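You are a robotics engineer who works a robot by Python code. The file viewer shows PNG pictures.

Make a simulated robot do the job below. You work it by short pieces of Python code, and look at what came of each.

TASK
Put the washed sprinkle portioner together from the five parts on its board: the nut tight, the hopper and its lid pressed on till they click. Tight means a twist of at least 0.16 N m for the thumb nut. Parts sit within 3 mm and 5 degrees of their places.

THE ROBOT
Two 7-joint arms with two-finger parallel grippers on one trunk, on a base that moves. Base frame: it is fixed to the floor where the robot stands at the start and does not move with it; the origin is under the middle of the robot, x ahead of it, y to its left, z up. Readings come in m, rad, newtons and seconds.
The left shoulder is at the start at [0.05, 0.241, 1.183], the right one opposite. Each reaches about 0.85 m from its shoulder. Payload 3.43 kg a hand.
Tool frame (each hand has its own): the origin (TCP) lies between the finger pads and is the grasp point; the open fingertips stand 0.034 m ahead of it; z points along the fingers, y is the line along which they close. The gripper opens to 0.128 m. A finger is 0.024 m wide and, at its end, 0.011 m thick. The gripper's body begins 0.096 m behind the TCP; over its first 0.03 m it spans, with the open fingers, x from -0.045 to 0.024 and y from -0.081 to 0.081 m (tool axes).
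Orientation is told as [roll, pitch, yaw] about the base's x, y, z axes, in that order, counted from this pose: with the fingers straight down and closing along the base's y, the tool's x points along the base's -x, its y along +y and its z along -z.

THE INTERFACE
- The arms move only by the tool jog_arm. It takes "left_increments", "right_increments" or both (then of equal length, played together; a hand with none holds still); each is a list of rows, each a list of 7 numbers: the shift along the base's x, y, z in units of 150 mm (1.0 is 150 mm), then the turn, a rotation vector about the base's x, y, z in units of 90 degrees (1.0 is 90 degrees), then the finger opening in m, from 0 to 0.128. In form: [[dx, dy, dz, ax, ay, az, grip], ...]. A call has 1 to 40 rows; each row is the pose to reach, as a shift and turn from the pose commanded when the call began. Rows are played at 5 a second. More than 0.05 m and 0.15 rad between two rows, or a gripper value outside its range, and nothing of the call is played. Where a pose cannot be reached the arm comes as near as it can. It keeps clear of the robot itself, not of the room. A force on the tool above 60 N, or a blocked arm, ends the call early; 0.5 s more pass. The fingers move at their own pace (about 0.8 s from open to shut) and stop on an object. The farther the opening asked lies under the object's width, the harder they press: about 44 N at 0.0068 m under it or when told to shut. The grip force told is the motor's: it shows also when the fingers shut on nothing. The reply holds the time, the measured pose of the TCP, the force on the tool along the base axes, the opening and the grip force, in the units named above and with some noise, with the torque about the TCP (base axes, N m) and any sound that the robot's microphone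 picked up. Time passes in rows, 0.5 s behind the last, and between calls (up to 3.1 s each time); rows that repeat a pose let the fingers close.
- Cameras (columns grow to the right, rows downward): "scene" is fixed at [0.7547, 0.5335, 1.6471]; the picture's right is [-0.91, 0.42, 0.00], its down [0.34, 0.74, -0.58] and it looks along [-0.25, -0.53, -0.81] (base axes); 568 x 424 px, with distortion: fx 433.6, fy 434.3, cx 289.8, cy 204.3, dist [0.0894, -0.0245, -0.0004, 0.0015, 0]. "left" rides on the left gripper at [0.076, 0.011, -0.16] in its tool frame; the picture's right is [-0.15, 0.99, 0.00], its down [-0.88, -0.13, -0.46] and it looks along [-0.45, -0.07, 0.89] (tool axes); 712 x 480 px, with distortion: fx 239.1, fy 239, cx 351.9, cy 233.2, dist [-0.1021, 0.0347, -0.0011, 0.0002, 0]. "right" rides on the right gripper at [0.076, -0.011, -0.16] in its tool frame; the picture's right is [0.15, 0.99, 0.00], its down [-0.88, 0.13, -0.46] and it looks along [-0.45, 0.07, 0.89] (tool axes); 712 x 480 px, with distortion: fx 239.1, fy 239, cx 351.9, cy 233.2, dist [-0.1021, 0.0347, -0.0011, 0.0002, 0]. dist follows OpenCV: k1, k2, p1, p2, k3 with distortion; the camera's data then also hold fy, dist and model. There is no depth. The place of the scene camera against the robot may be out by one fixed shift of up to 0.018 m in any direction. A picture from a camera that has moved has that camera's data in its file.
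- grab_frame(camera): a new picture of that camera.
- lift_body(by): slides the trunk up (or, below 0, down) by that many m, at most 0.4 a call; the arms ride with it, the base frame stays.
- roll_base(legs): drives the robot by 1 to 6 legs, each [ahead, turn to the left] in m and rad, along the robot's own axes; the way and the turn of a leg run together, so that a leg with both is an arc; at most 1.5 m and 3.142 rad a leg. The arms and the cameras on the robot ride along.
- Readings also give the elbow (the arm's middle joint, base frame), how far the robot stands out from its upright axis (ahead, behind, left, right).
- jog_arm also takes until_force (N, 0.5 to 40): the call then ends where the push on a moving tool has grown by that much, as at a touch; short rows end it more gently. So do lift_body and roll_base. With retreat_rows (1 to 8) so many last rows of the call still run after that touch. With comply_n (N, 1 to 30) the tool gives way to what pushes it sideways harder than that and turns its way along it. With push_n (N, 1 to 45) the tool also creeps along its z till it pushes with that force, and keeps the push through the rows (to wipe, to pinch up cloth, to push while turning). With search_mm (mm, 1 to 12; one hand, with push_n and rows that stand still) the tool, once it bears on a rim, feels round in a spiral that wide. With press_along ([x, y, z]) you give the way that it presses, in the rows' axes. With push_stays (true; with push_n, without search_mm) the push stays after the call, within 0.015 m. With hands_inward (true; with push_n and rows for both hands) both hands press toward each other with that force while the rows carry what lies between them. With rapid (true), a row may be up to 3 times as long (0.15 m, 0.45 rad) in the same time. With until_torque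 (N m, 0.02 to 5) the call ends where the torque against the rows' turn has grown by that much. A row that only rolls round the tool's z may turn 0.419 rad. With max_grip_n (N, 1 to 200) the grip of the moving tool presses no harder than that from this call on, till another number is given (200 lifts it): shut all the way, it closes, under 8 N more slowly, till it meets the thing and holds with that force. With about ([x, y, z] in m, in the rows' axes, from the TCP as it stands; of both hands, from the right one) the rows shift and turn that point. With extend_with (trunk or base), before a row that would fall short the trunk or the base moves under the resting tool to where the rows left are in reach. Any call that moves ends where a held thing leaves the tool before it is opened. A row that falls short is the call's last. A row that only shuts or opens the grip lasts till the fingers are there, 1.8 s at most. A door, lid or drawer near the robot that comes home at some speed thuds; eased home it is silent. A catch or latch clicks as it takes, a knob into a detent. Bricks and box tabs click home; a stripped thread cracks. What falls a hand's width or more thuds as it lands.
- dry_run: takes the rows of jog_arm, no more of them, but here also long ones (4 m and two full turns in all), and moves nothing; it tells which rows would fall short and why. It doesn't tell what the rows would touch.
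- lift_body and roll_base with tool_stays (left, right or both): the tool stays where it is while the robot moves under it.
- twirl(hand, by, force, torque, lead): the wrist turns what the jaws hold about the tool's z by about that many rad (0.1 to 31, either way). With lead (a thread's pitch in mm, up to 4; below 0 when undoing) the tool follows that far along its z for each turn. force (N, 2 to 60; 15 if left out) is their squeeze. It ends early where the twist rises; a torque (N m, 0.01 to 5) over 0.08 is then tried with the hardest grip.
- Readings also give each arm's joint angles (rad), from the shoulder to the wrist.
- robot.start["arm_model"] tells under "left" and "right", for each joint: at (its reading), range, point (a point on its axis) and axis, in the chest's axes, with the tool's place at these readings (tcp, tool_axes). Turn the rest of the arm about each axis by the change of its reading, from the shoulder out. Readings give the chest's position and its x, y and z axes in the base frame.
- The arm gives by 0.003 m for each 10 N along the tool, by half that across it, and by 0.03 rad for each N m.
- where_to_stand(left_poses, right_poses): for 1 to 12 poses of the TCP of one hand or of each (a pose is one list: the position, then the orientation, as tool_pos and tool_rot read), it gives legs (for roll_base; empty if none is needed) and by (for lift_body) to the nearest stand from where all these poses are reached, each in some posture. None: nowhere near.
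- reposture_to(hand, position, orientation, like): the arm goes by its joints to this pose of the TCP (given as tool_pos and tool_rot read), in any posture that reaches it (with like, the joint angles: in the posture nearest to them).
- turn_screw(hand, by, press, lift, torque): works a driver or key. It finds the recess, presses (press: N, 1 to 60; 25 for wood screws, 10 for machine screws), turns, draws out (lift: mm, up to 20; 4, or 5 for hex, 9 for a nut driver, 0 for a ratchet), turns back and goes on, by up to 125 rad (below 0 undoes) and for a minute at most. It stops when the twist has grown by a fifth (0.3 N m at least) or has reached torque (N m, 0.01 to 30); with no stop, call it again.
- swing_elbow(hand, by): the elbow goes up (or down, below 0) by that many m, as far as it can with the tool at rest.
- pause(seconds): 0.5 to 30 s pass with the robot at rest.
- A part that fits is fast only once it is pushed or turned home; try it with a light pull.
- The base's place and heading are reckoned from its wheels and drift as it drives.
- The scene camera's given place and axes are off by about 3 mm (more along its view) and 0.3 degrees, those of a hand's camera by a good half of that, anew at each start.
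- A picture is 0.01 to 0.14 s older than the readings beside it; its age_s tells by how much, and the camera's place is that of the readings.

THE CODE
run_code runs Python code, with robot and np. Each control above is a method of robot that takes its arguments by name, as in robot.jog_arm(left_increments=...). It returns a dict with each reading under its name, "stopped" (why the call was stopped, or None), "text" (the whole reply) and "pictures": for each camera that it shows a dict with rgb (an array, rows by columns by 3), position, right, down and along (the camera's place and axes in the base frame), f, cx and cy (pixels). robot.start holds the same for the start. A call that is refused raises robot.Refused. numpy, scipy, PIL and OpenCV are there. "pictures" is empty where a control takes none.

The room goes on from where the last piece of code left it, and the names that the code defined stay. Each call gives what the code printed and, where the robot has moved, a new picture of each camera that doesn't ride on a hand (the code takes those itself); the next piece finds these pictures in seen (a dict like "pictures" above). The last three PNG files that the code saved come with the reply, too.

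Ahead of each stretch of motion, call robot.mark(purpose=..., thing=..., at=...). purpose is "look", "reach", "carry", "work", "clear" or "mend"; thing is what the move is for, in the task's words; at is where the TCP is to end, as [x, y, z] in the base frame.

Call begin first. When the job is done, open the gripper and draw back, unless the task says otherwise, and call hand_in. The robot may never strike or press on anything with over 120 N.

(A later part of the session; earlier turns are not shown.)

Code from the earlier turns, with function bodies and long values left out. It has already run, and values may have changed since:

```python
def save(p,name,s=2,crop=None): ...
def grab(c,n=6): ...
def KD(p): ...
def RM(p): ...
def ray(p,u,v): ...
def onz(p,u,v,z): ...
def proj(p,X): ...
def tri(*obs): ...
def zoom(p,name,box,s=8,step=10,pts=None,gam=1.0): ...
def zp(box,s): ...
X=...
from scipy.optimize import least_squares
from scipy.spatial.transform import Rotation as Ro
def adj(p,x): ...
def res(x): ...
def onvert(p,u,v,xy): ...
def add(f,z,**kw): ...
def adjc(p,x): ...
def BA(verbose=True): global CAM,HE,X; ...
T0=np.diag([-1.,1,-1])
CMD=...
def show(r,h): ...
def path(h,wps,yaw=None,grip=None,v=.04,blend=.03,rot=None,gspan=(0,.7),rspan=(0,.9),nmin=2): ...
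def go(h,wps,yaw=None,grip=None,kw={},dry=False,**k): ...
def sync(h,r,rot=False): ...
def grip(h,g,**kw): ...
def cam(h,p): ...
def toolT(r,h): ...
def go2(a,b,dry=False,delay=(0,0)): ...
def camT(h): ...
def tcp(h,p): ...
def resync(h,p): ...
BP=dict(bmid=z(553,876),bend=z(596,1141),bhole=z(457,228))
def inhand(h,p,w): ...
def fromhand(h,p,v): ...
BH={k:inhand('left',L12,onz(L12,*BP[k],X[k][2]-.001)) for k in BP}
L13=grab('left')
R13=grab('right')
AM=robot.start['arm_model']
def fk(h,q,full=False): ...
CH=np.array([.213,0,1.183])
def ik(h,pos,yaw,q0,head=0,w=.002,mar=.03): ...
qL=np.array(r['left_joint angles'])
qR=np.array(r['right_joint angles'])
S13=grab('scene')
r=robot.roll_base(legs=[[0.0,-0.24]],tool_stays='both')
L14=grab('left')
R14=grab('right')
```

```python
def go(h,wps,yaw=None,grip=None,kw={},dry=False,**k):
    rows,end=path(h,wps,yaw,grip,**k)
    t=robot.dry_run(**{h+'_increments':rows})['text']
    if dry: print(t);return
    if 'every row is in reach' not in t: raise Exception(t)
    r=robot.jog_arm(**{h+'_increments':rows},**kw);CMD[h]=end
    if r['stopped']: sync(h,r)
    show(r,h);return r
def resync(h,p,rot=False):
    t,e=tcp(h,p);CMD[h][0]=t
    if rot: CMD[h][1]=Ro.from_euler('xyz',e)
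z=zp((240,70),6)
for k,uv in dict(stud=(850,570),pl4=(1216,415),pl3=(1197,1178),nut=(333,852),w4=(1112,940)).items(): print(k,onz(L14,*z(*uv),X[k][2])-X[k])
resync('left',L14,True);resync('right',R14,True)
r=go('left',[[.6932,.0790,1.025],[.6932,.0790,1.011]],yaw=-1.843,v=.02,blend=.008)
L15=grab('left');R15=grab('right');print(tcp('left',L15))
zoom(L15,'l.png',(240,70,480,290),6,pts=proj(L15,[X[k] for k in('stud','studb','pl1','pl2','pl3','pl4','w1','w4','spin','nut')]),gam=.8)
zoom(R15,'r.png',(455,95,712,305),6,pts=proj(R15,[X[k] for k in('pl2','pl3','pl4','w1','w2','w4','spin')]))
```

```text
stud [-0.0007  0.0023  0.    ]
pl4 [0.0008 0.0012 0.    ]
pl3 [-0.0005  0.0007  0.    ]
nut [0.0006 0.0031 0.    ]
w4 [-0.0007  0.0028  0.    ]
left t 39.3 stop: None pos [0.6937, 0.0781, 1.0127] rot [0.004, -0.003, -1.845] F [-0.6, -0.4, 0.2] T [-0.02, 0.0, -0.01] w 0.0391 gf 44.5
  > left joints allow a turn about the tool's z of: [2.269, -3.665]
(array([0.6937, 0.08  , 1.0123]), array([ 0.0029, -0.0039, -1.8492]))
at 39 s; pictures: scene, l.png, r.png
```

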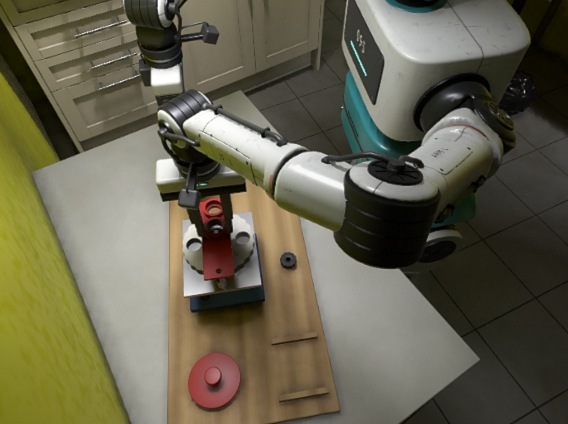

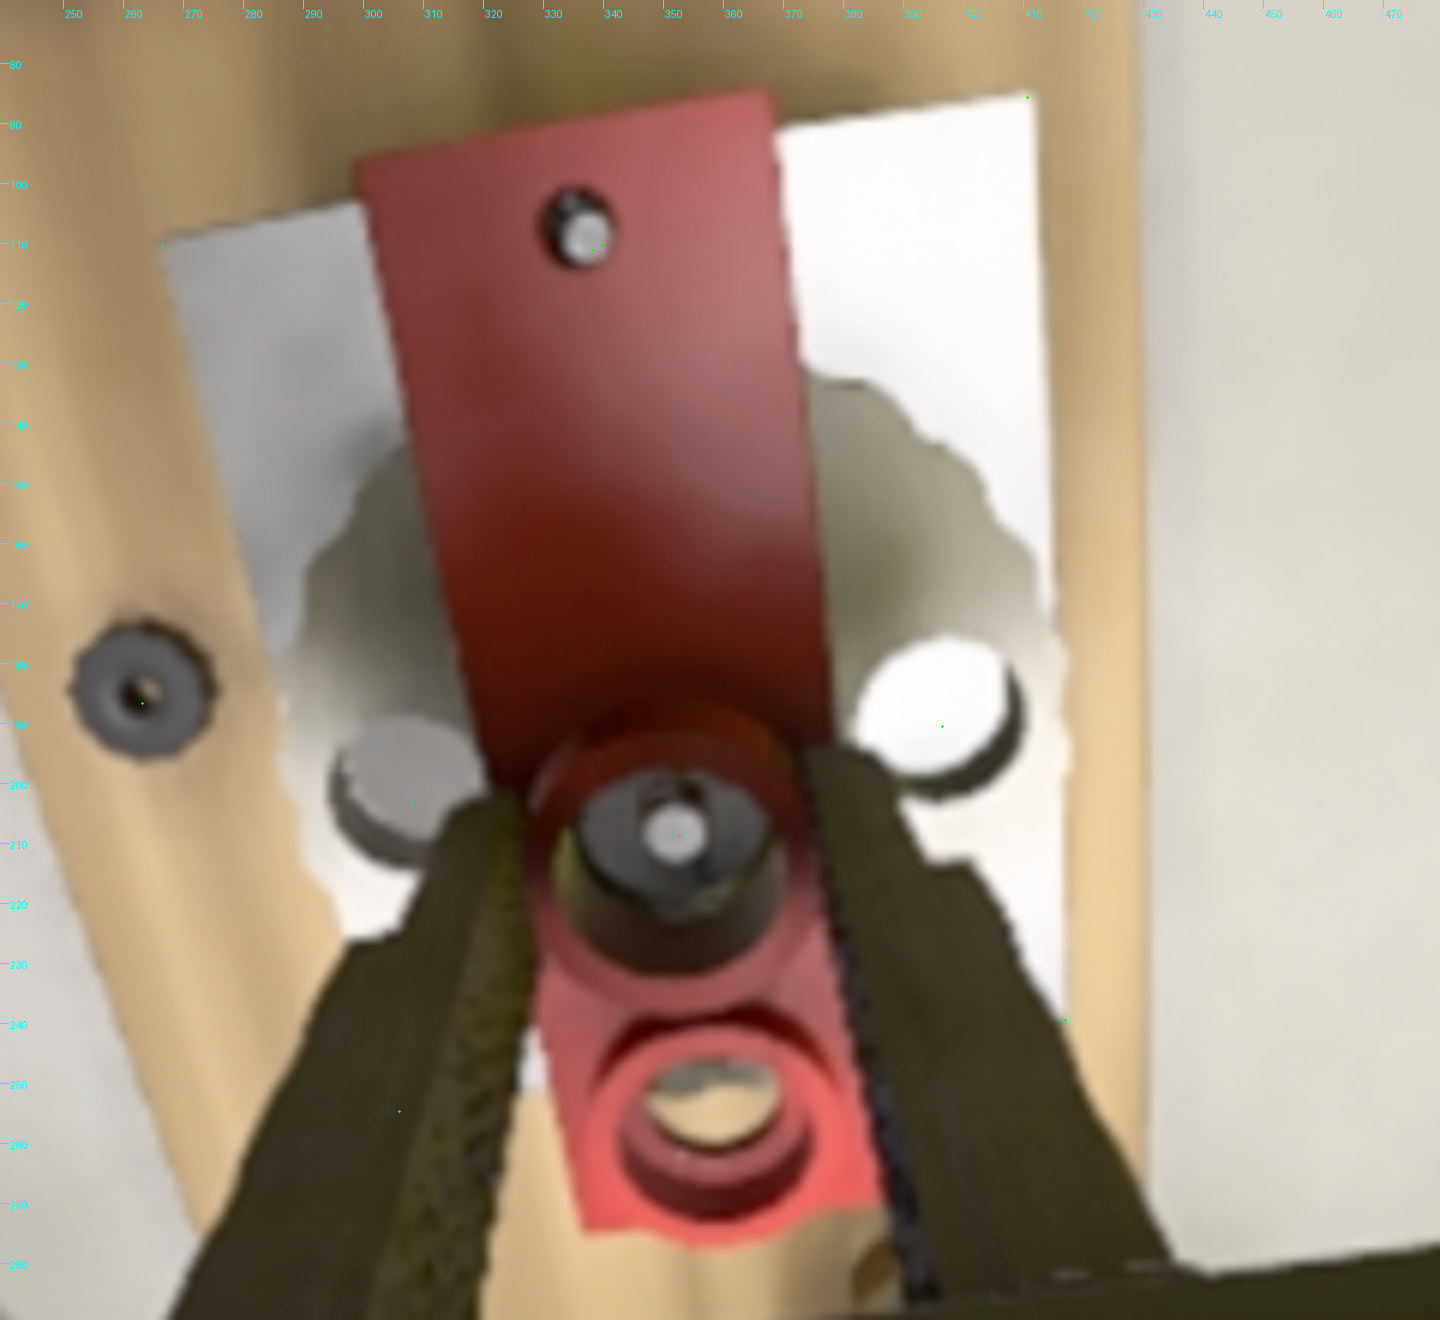

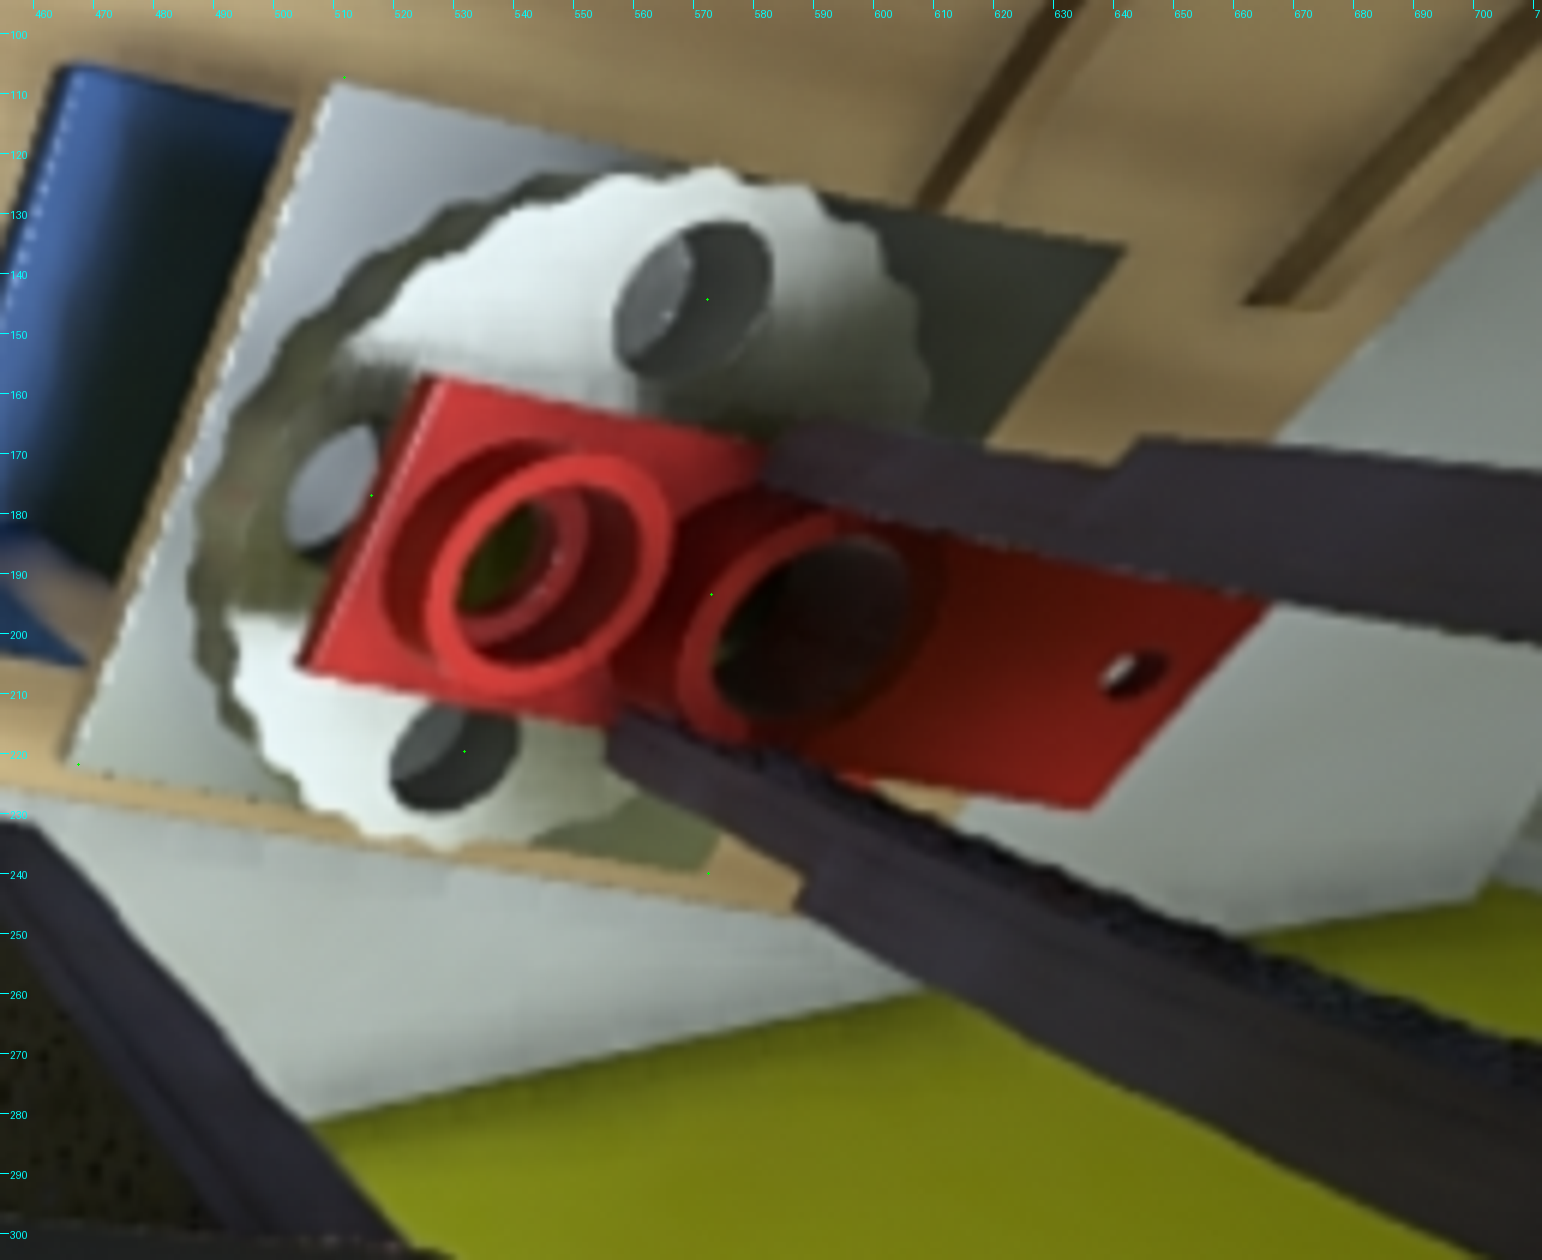

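```python
sp=onz(L15,*z(675,832),.9705);st=onz(L15,*z(586,236),.9514)
a=fromhand('left',L15,BH['bmid']);b=fromhand('left',L15,BH['bhole'])
print(sp,a,sp-a);print(st,b,st-b)
print(np.arctan2(*(st-sp)[1::-1])-np.arctan2(*(b-a)[1::-1]))
```

```text
[0.6931 0.0785 0.9705] [0.6937 0.0807 0.9926] [-0.0006 -0.0022 -0.0221]
[0.7155 0.158  0.9514] [0.7159 0.1584 0.9763] [-0.0004 -0.0004 -0.0249]
0.003940343554689862
at 39 s; pictures: none, as the robot has not moved
```

```python
resync('left',L15);p=CMD['left'][0]+[-.0004,-.0008,0]
r=go('left',[[p[0],p[1],1.007],[p[0],p[1],.974]],v=.015,blend=.003,kw=dict(until_force=6))
L16=grab('left');R16=grab('right');print(tcp('left',L16))
zoom(L16,'l.png',(240,70,480,290),6,gam=.8,pts=list(BP.values()))
zoom(R16,'r.png',(455,95,712,305),6)
```

```text
left t 41.5 stop: stopped in row 4 (left hand): the force on the tool changed by as much as was asked; the commanded pose now lies on the row's line, as far along as the tool got pos [0.6934, 0.0771, 0.9813] rot [0.004, 0.002, -1.848] F [0.9, -0.7, 1.7] T [0.05, 0.02, -0.03] w 0.0391 gf 44.5
  > left joints allow a turn about the tool's z of: [2.443, -3.665]
  > stopped in row 4 (left hand): the force on the tool changed by as much as was asked; the commanded pose now lies on the row's line, as far along as the tool got
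(array([0.6916, 0.0773, 0.981 ]), array([ 0.0038, -0.0003, -1.8509]))
at 41 s; pictures: scene, l.png, r.png
```

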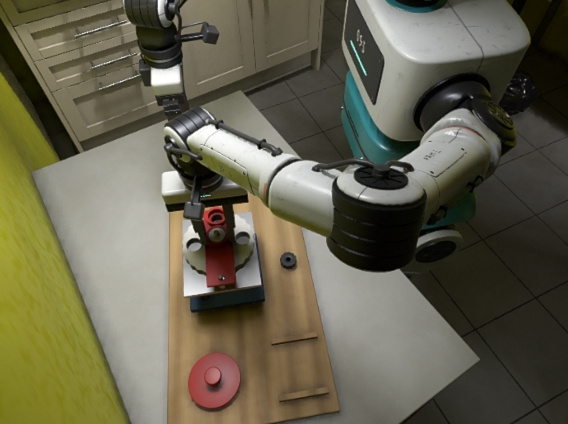

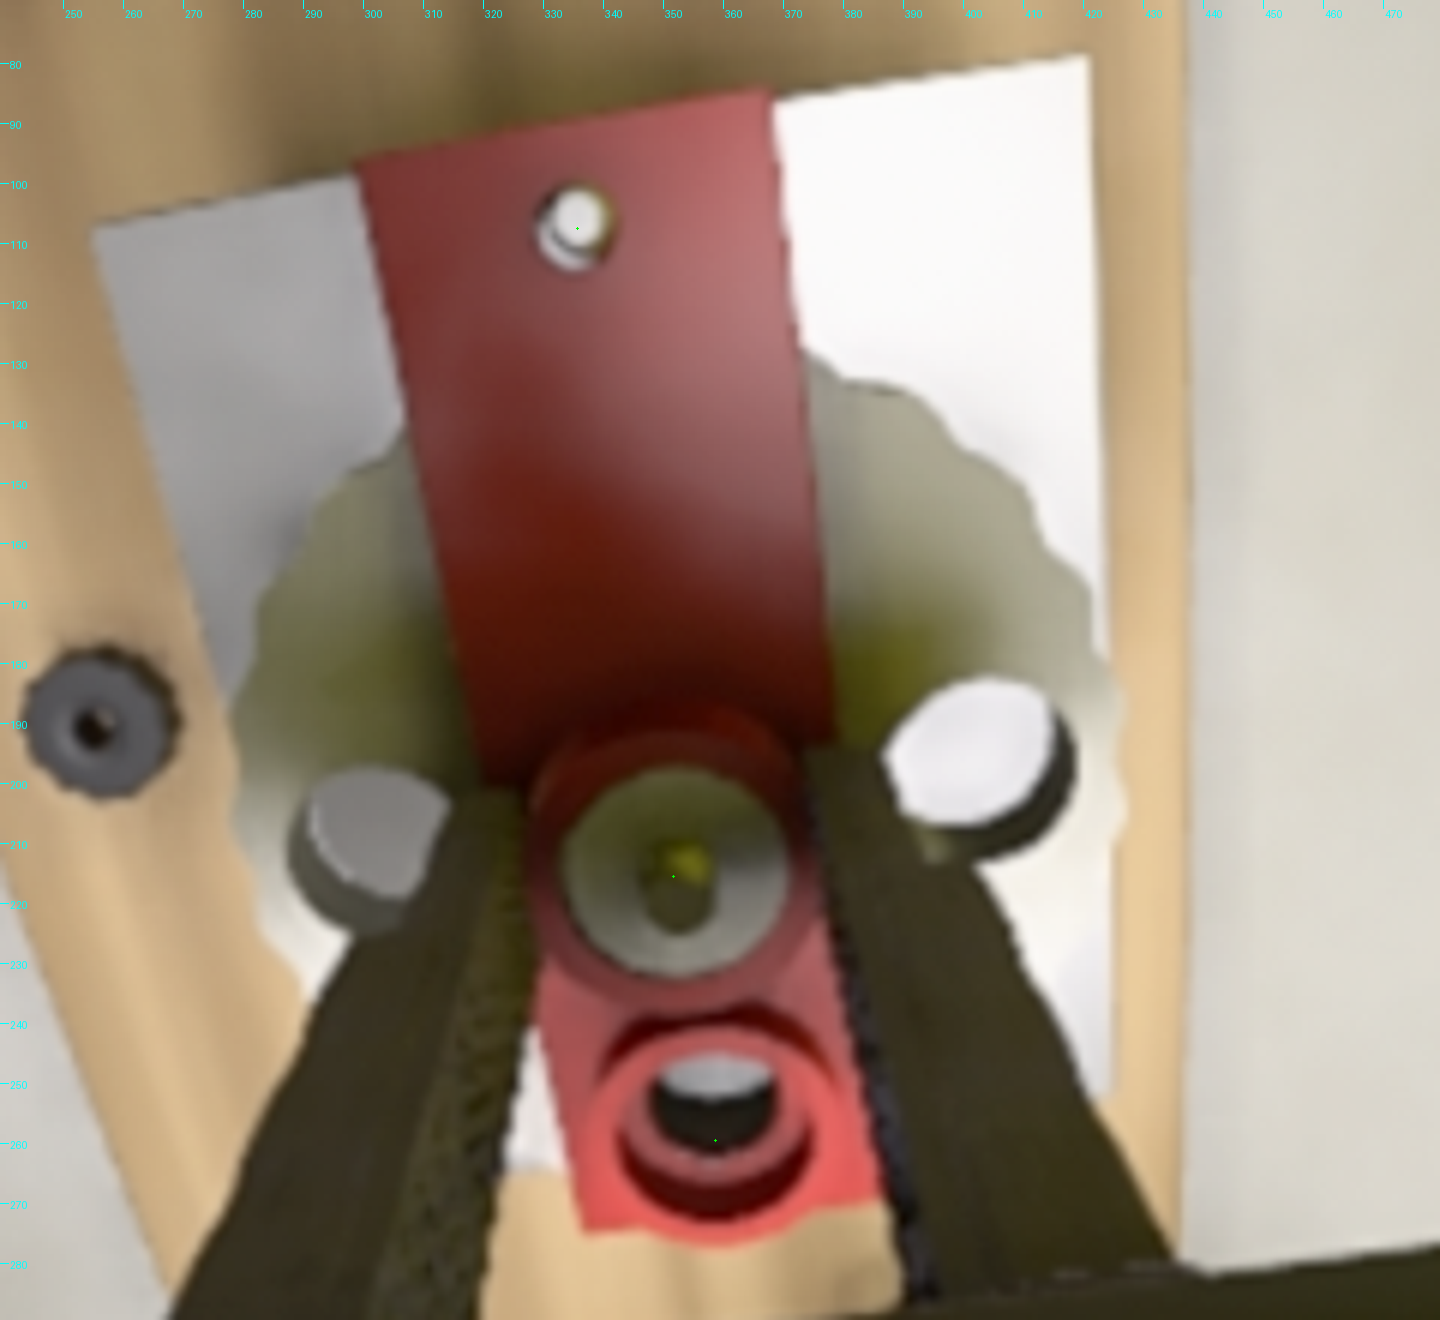

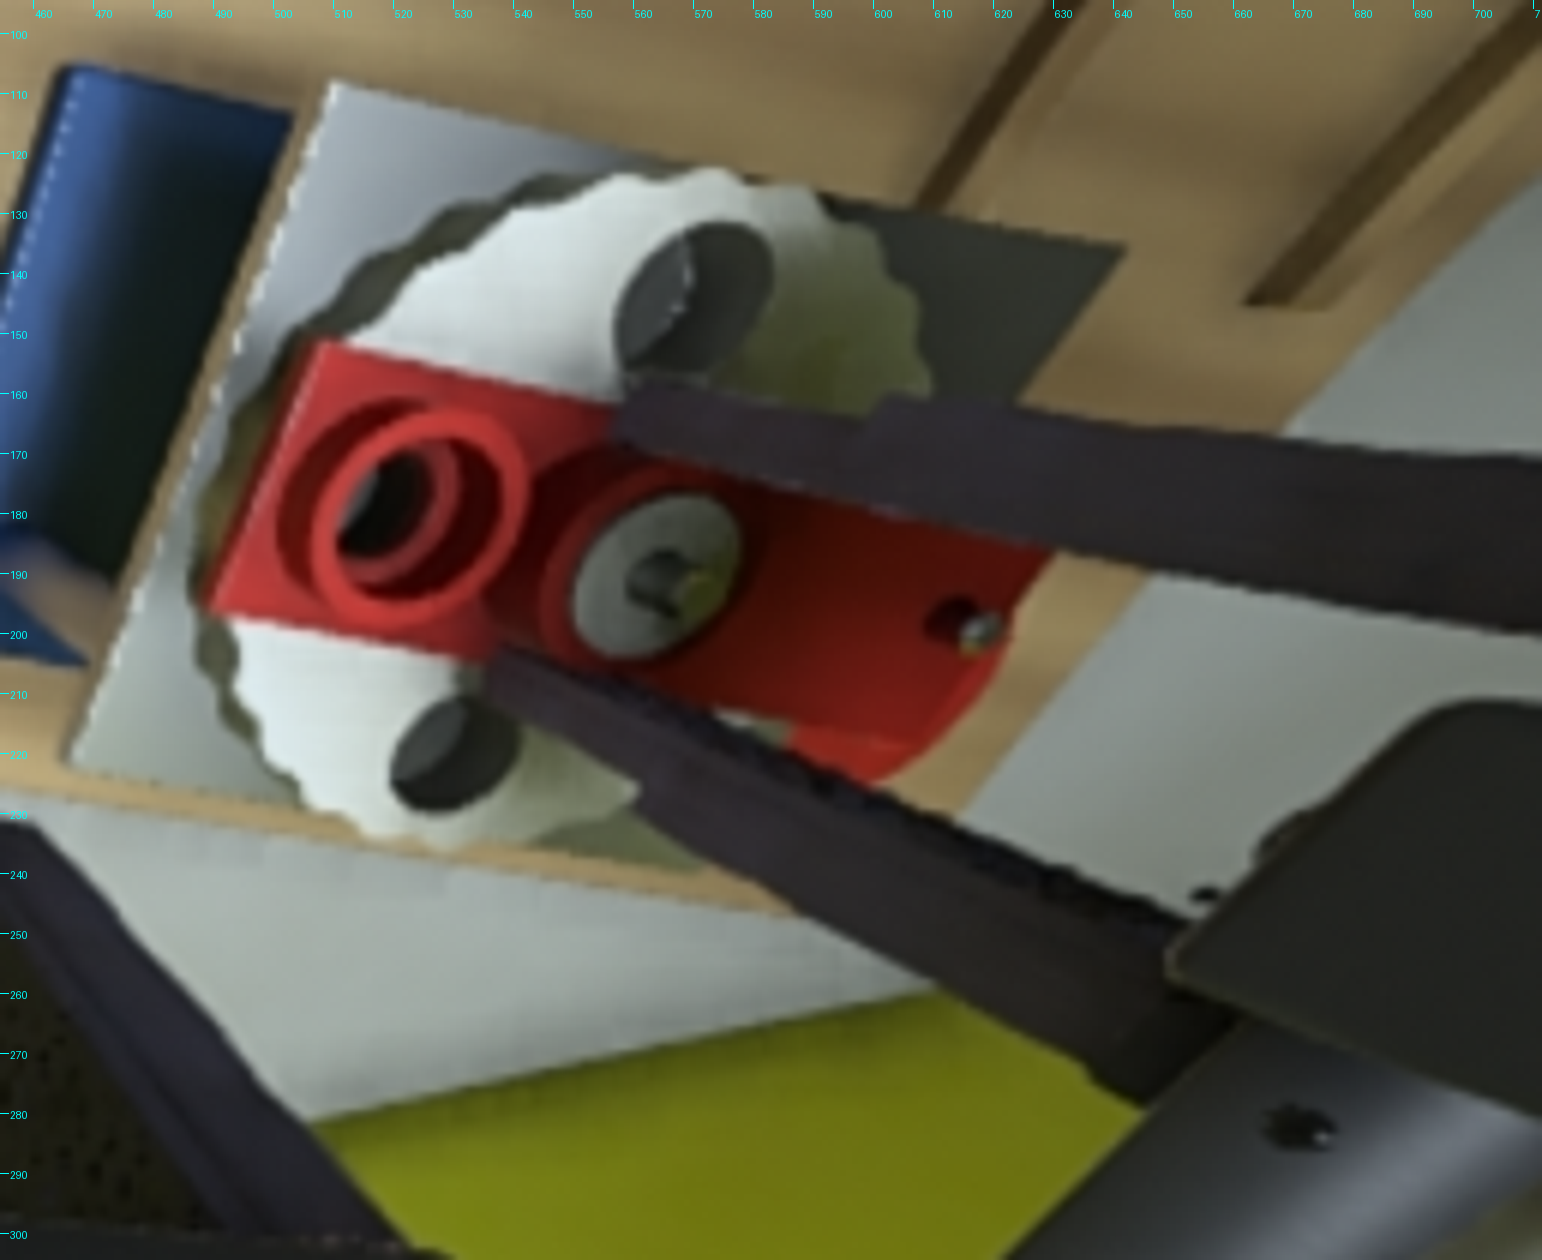

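```python
resync('left',L16);p=CMD['left'][0].copy()
print('nut',onz(L16,*z(96,728),X['nut'][2]))
go('left',[[p[0],p[1],1.03],[.5635,.1155,1.03],[.5635,.1155,.85]],yaw=-.27,grip=.06,dry=True)
robot.mark(purpose='clear',thing='red bridge',at=[p[0],p[1],1.03])
r=grip('left',.06)
robot.mark(purpose='reach',thing='thumb nut',at=[.5635,.1155,.85])
r=go('left',[[p[0],p[1],1.03],[.5635,.1155,1.03],[.5635,.1155,.89]],yaw=-.27,grip=.06,rspan=(.1,.85),blend=.04)
L17=grab('left');R17=grab('right');print(tcp('left',L17))
zoom(L17,'l.png',(290,150,420,260),10,gam=.7,pts=proj(L17,X['nut']))
zoom(R17,'r.png',(455,35,712,255),6)
```

```text
nut [0.5639 0.1149 0.8276]
every row is in reach
left t 42.2 stop: None pos [0.6933, 0.0773, 0.9811] rot [0.001, 0.001, -1.839] F [0.3, 0.0, 0.0] T [-0.01, -0.01, 0.0] w 0.06 gf 0.0
  > left joints allow a turn about the tool's z of: [2.443, -3.665]
left t 47.1 stop: None pos [0.5649, 0.1158, 0.8903] rot [-0.001, -0.002, -0.271] F [-0.4, 0.0, -0.1] T [0.0, 0.01, -0.03] w 0.06 gf 0.1
  > left joints allow a turn about the tool's z of: [4.363, -1.571]
(array([0.5642, 0.1167, 0.8883]), array([-0.0008, -0.0018, -0.2719]))
at 47 s; pictures: scene, l.png, r.png
```

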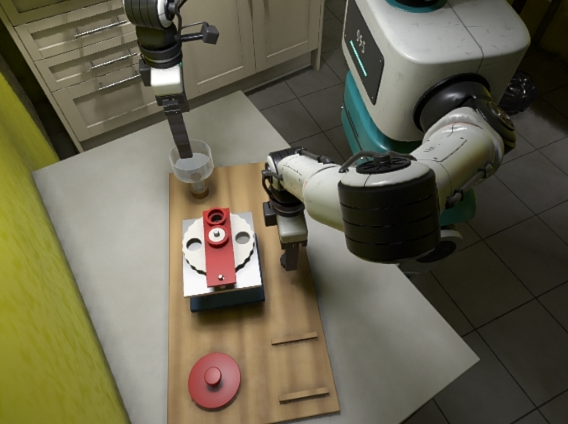

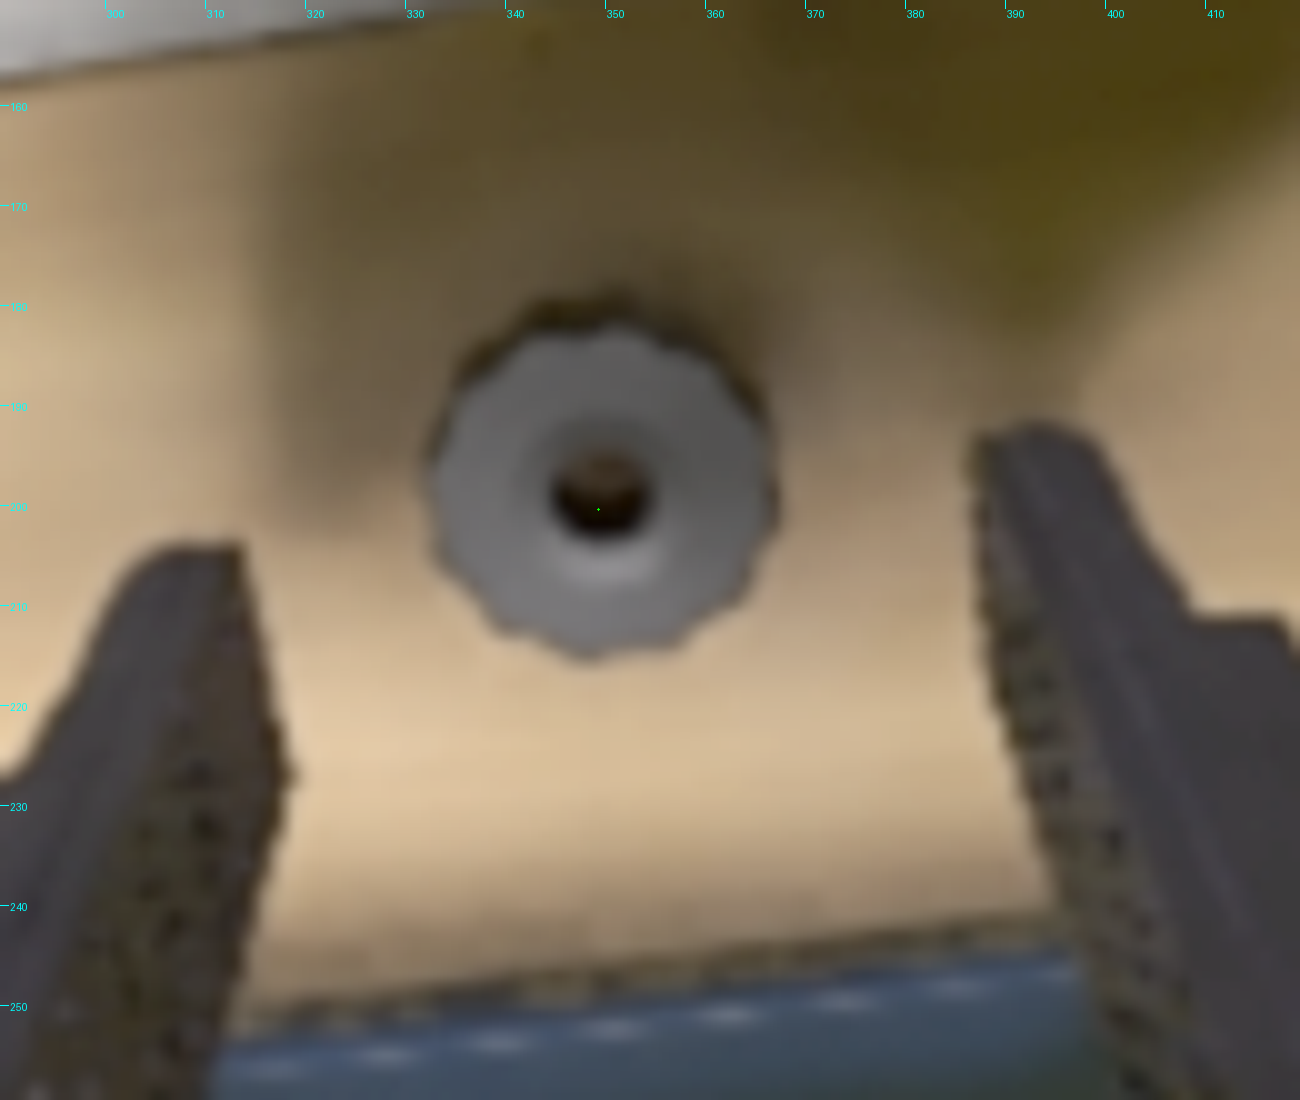

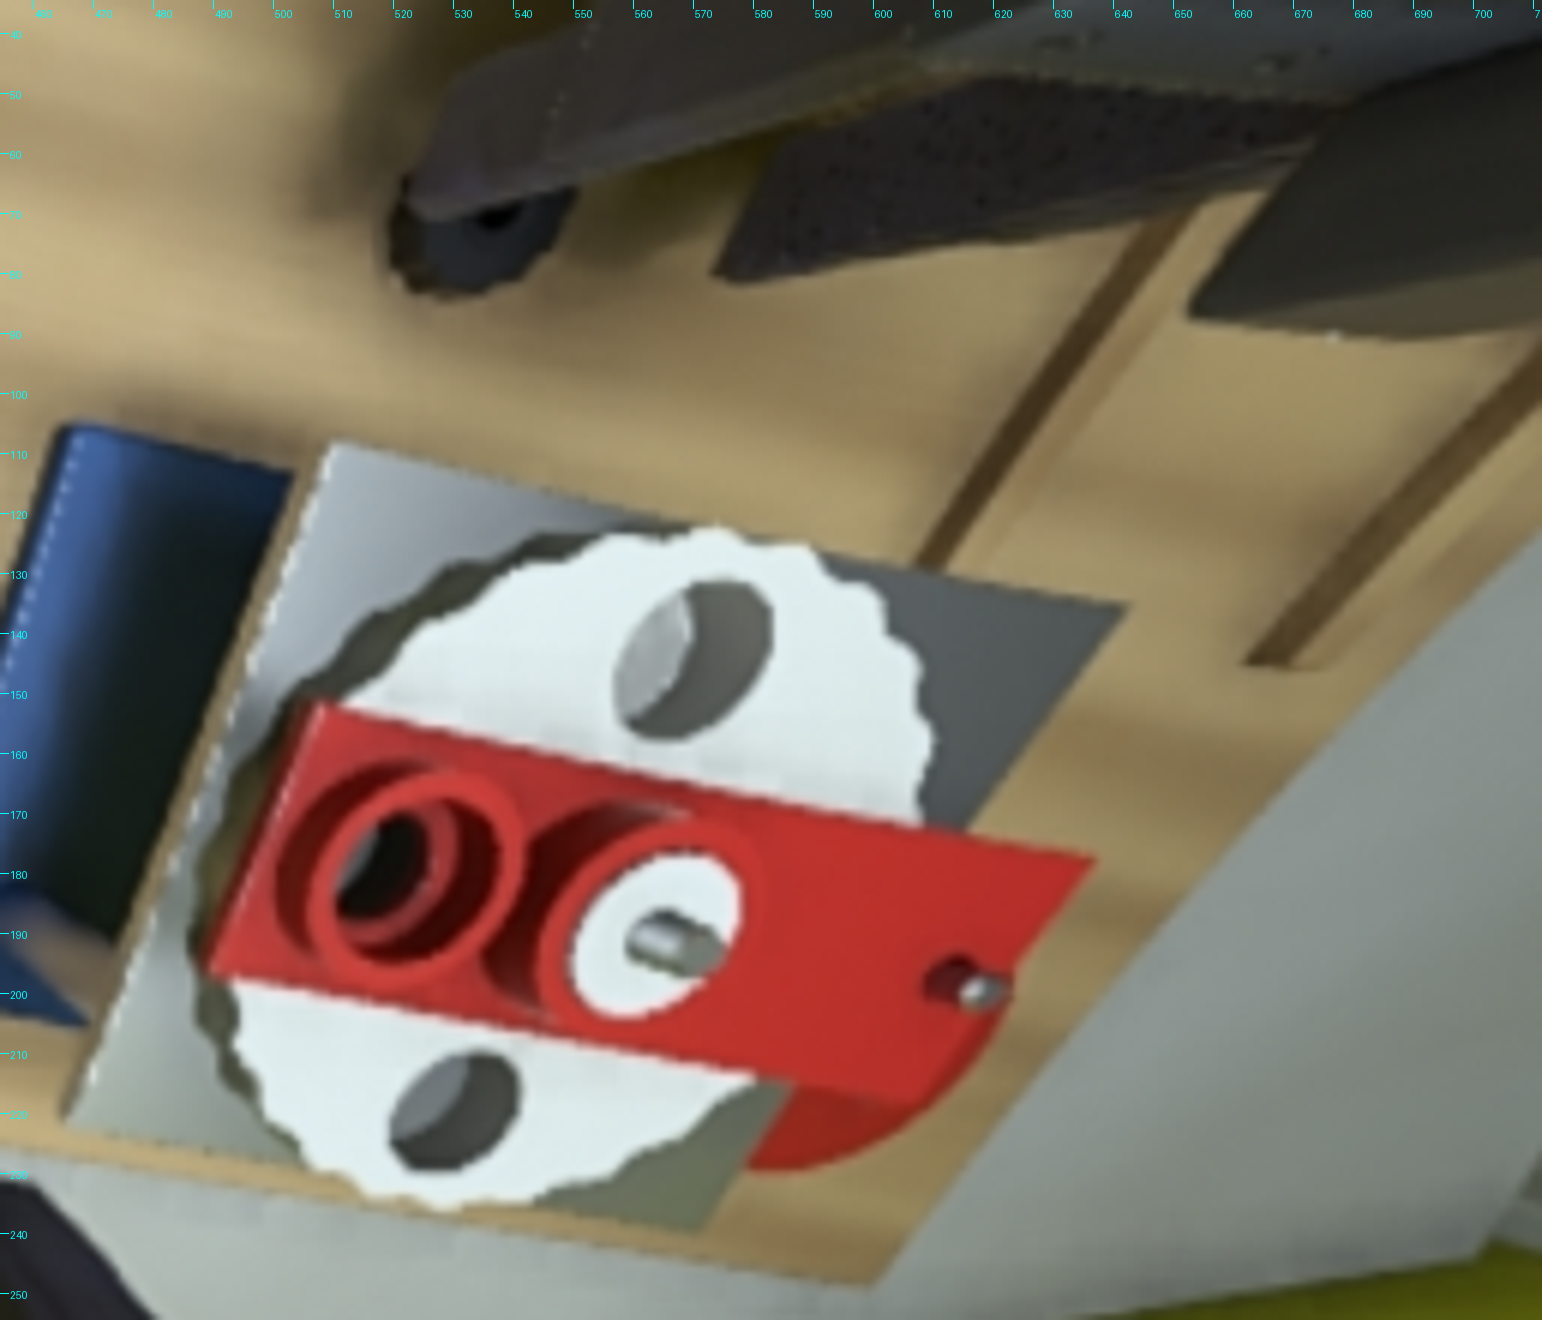

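```python
z=zp((290,150),10)
def circ(p,uvs,zz):
    Q=np.array([onz(p,*uv,zz)[:2] for uv in uvs]);s=np.linalg.lstsq(np.c_[2*Q,np.ones(len(Q))],(Q**2).sum(1),rcond=None)[0]
    return s[:2],np.sqrt(s[2]+s[0]**2+s[1]**2)
lob=[z(*a) for a in[(618,320),(705,352),(762,425),(775,520),(742,602),(675,650),(590,660),(500,630),(438,560),(427,470),(460,385),(532,330)]]
for zz in(.826,.828,.83):print(zz,circ(L17,lob,zz),onz(L17,*z(602,498),zz))
n=onz(L17,*z(602,498),.8272)
resync('left',L17)
robot.mark(purpose='reach',thing='thumb nut',at=[n[0],n[1],.849])
r=go('left',[[n[0],n[1],.849]],v=.02,grip=.05)
L18a=grab('left',3);print(tcp('left',L18a))
r=grip('left',0.0)
L18=grab('left');print(tcp('left',L18))
zoom(L18a,'l0.png',(290,150,420,260),8,gam=.7)
t=tcp('left',L18)[0]
zoom(L18,'l.png',(290,150,420,260),10,gam=.7,pts=proj(L18,[[t[0],t[1],.8272]]))
```

```text
0.826 (array([0.5634, 0.1145]), np.float64(0.01747078960565592)) [0.5636 0.1145 0.826 ]
0.828 (array([0.5628, 0.1148]), np.float64(0.017313536773926982)) [0.5629 0.1148 0.828 ]
0.83 (array([0.5621, 0.1151]), np.float64(0.017156283942187354)) [0.5623 0.1151 0.83  ]
left t 48.2 stop: None pos [0.5625, 0.1119, 0.8513] rot [0.001, 0.0, -0.271] F [-0.6, -0.4, 0.2] T [0.04, 0.0, 0.0] w 0.0503 gf 0.1
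  > left joints allow a turn about the tool's z of: [4.538, -1.396]
(array([0.562 , 0.1125, 0.8499]), array([-0.001 , -0.0036, -0.2726]))
left t 49.2 stop: None pos [0.5625, 0.1119, 0.8513] rot [-0.001, -0.002, -0.271] F [0.2, -0.2, 0.3] T [-0.02, 0.02, 0.02] w 0.0337 gf 44.0
  > left joints allow a turn about the tool's z of: [4.538, -1.396]
(array([0.562 , 0.1125, 0.8499]), array([-0.0012, -0.0041, -0.2725]))
at 49 s; pictures: scene, l0.png, l.png
```

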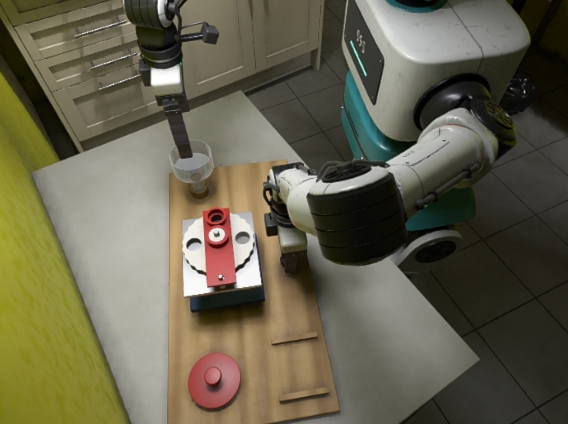

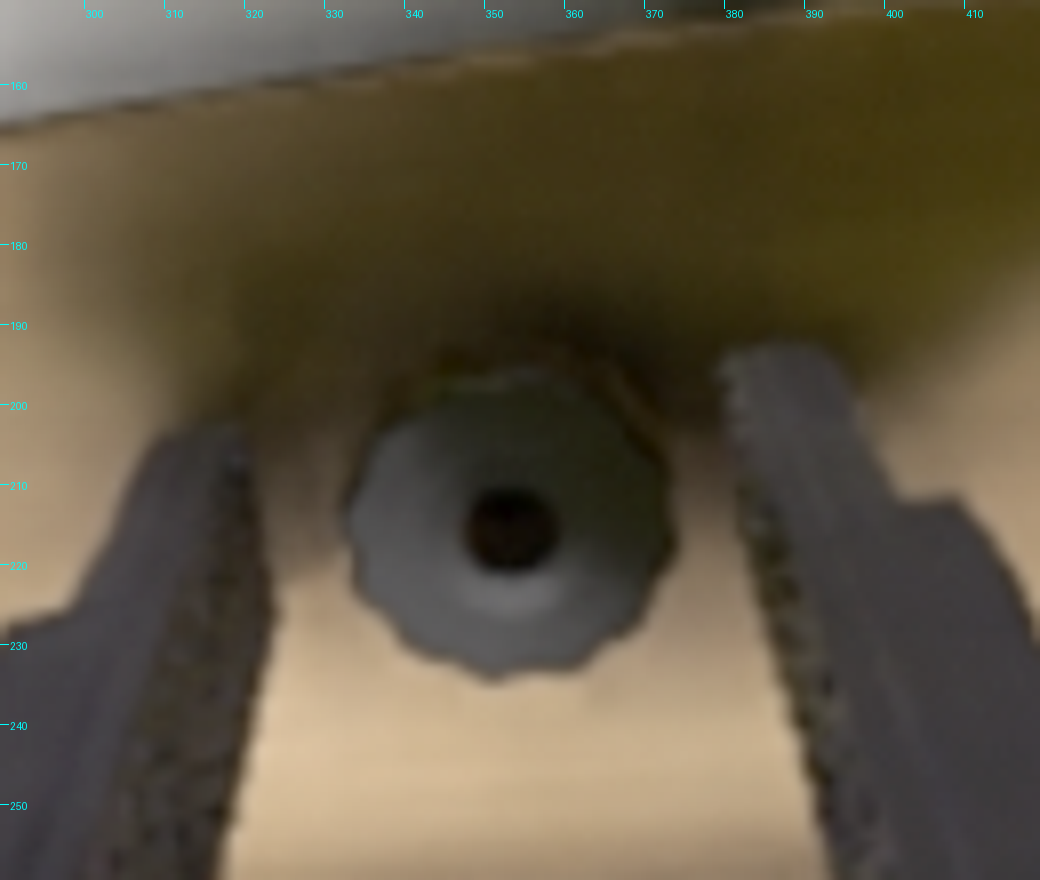

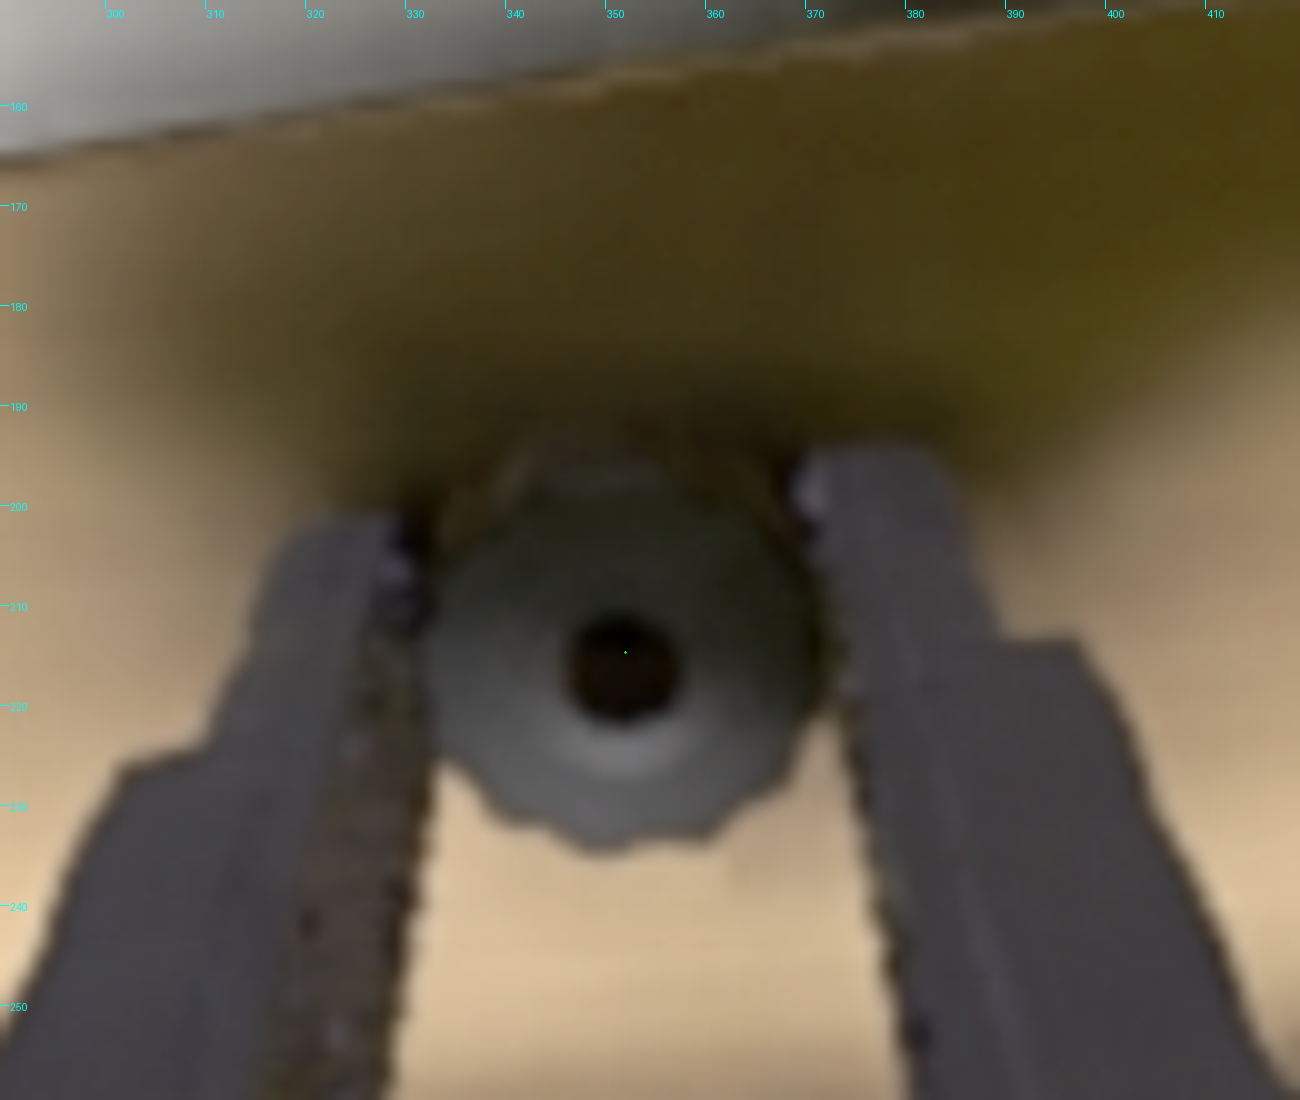

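```python
NP=z(622,672);NH=inhand('left',L18,onz(L18,*NP,.8272));print(NH)
resync('left',L18);p=CMD['left'][0].copy()
SP=np.array([.6928,.0783]);yw=.8
t=SP-Ro.from_euler('z',yw).apply(NH)[:2];print(t)
robot.mark(purpose='carry',thing='thumb nut',at=[t[0],t[1],1.01])
r=go('left',[[p[0],p[1],1.03],[t[0],t[1],1.03],[t[0],t[1],1.022]],yaw=yw,rspan=(.3,.95),blend=.05)
L19=grab('left');R19=grab('right');print(tcp('left',L19),fromhand('left',L19,NH))
zoom(L19,'l.png',(240,90,480,290),6,gam=.8,pts=list(proj(L19,[X[k] for k in('stud','pl1','pl2','pl3','pl4','w1','w4','spin')]))+[NP])
zoom(R19,'r.png',(455,95,712,305),6)
```

```text
[ 0.0016 -0.0005 -0.0227]
[0.6913 0.0775]
left t 53.1 stop: None pos [0.6929, 0.0778, 1.0231] rot [0.002, 0.003, 0.801] F [0.8, -0.1, 0.1] T [-0.02, 0.02, -0.02] w 0.0337 gf 43.8
  > left joints allow a turn about the tool's z of: [5.061, -1.047]
(array([0.6927, 0.0787, 1.0216]), array([0.0004, 0.0018, 0.7987])) [0.6942 0.0795 0.9988]
at 53 s; pictures: scene, l.png, r.png
```

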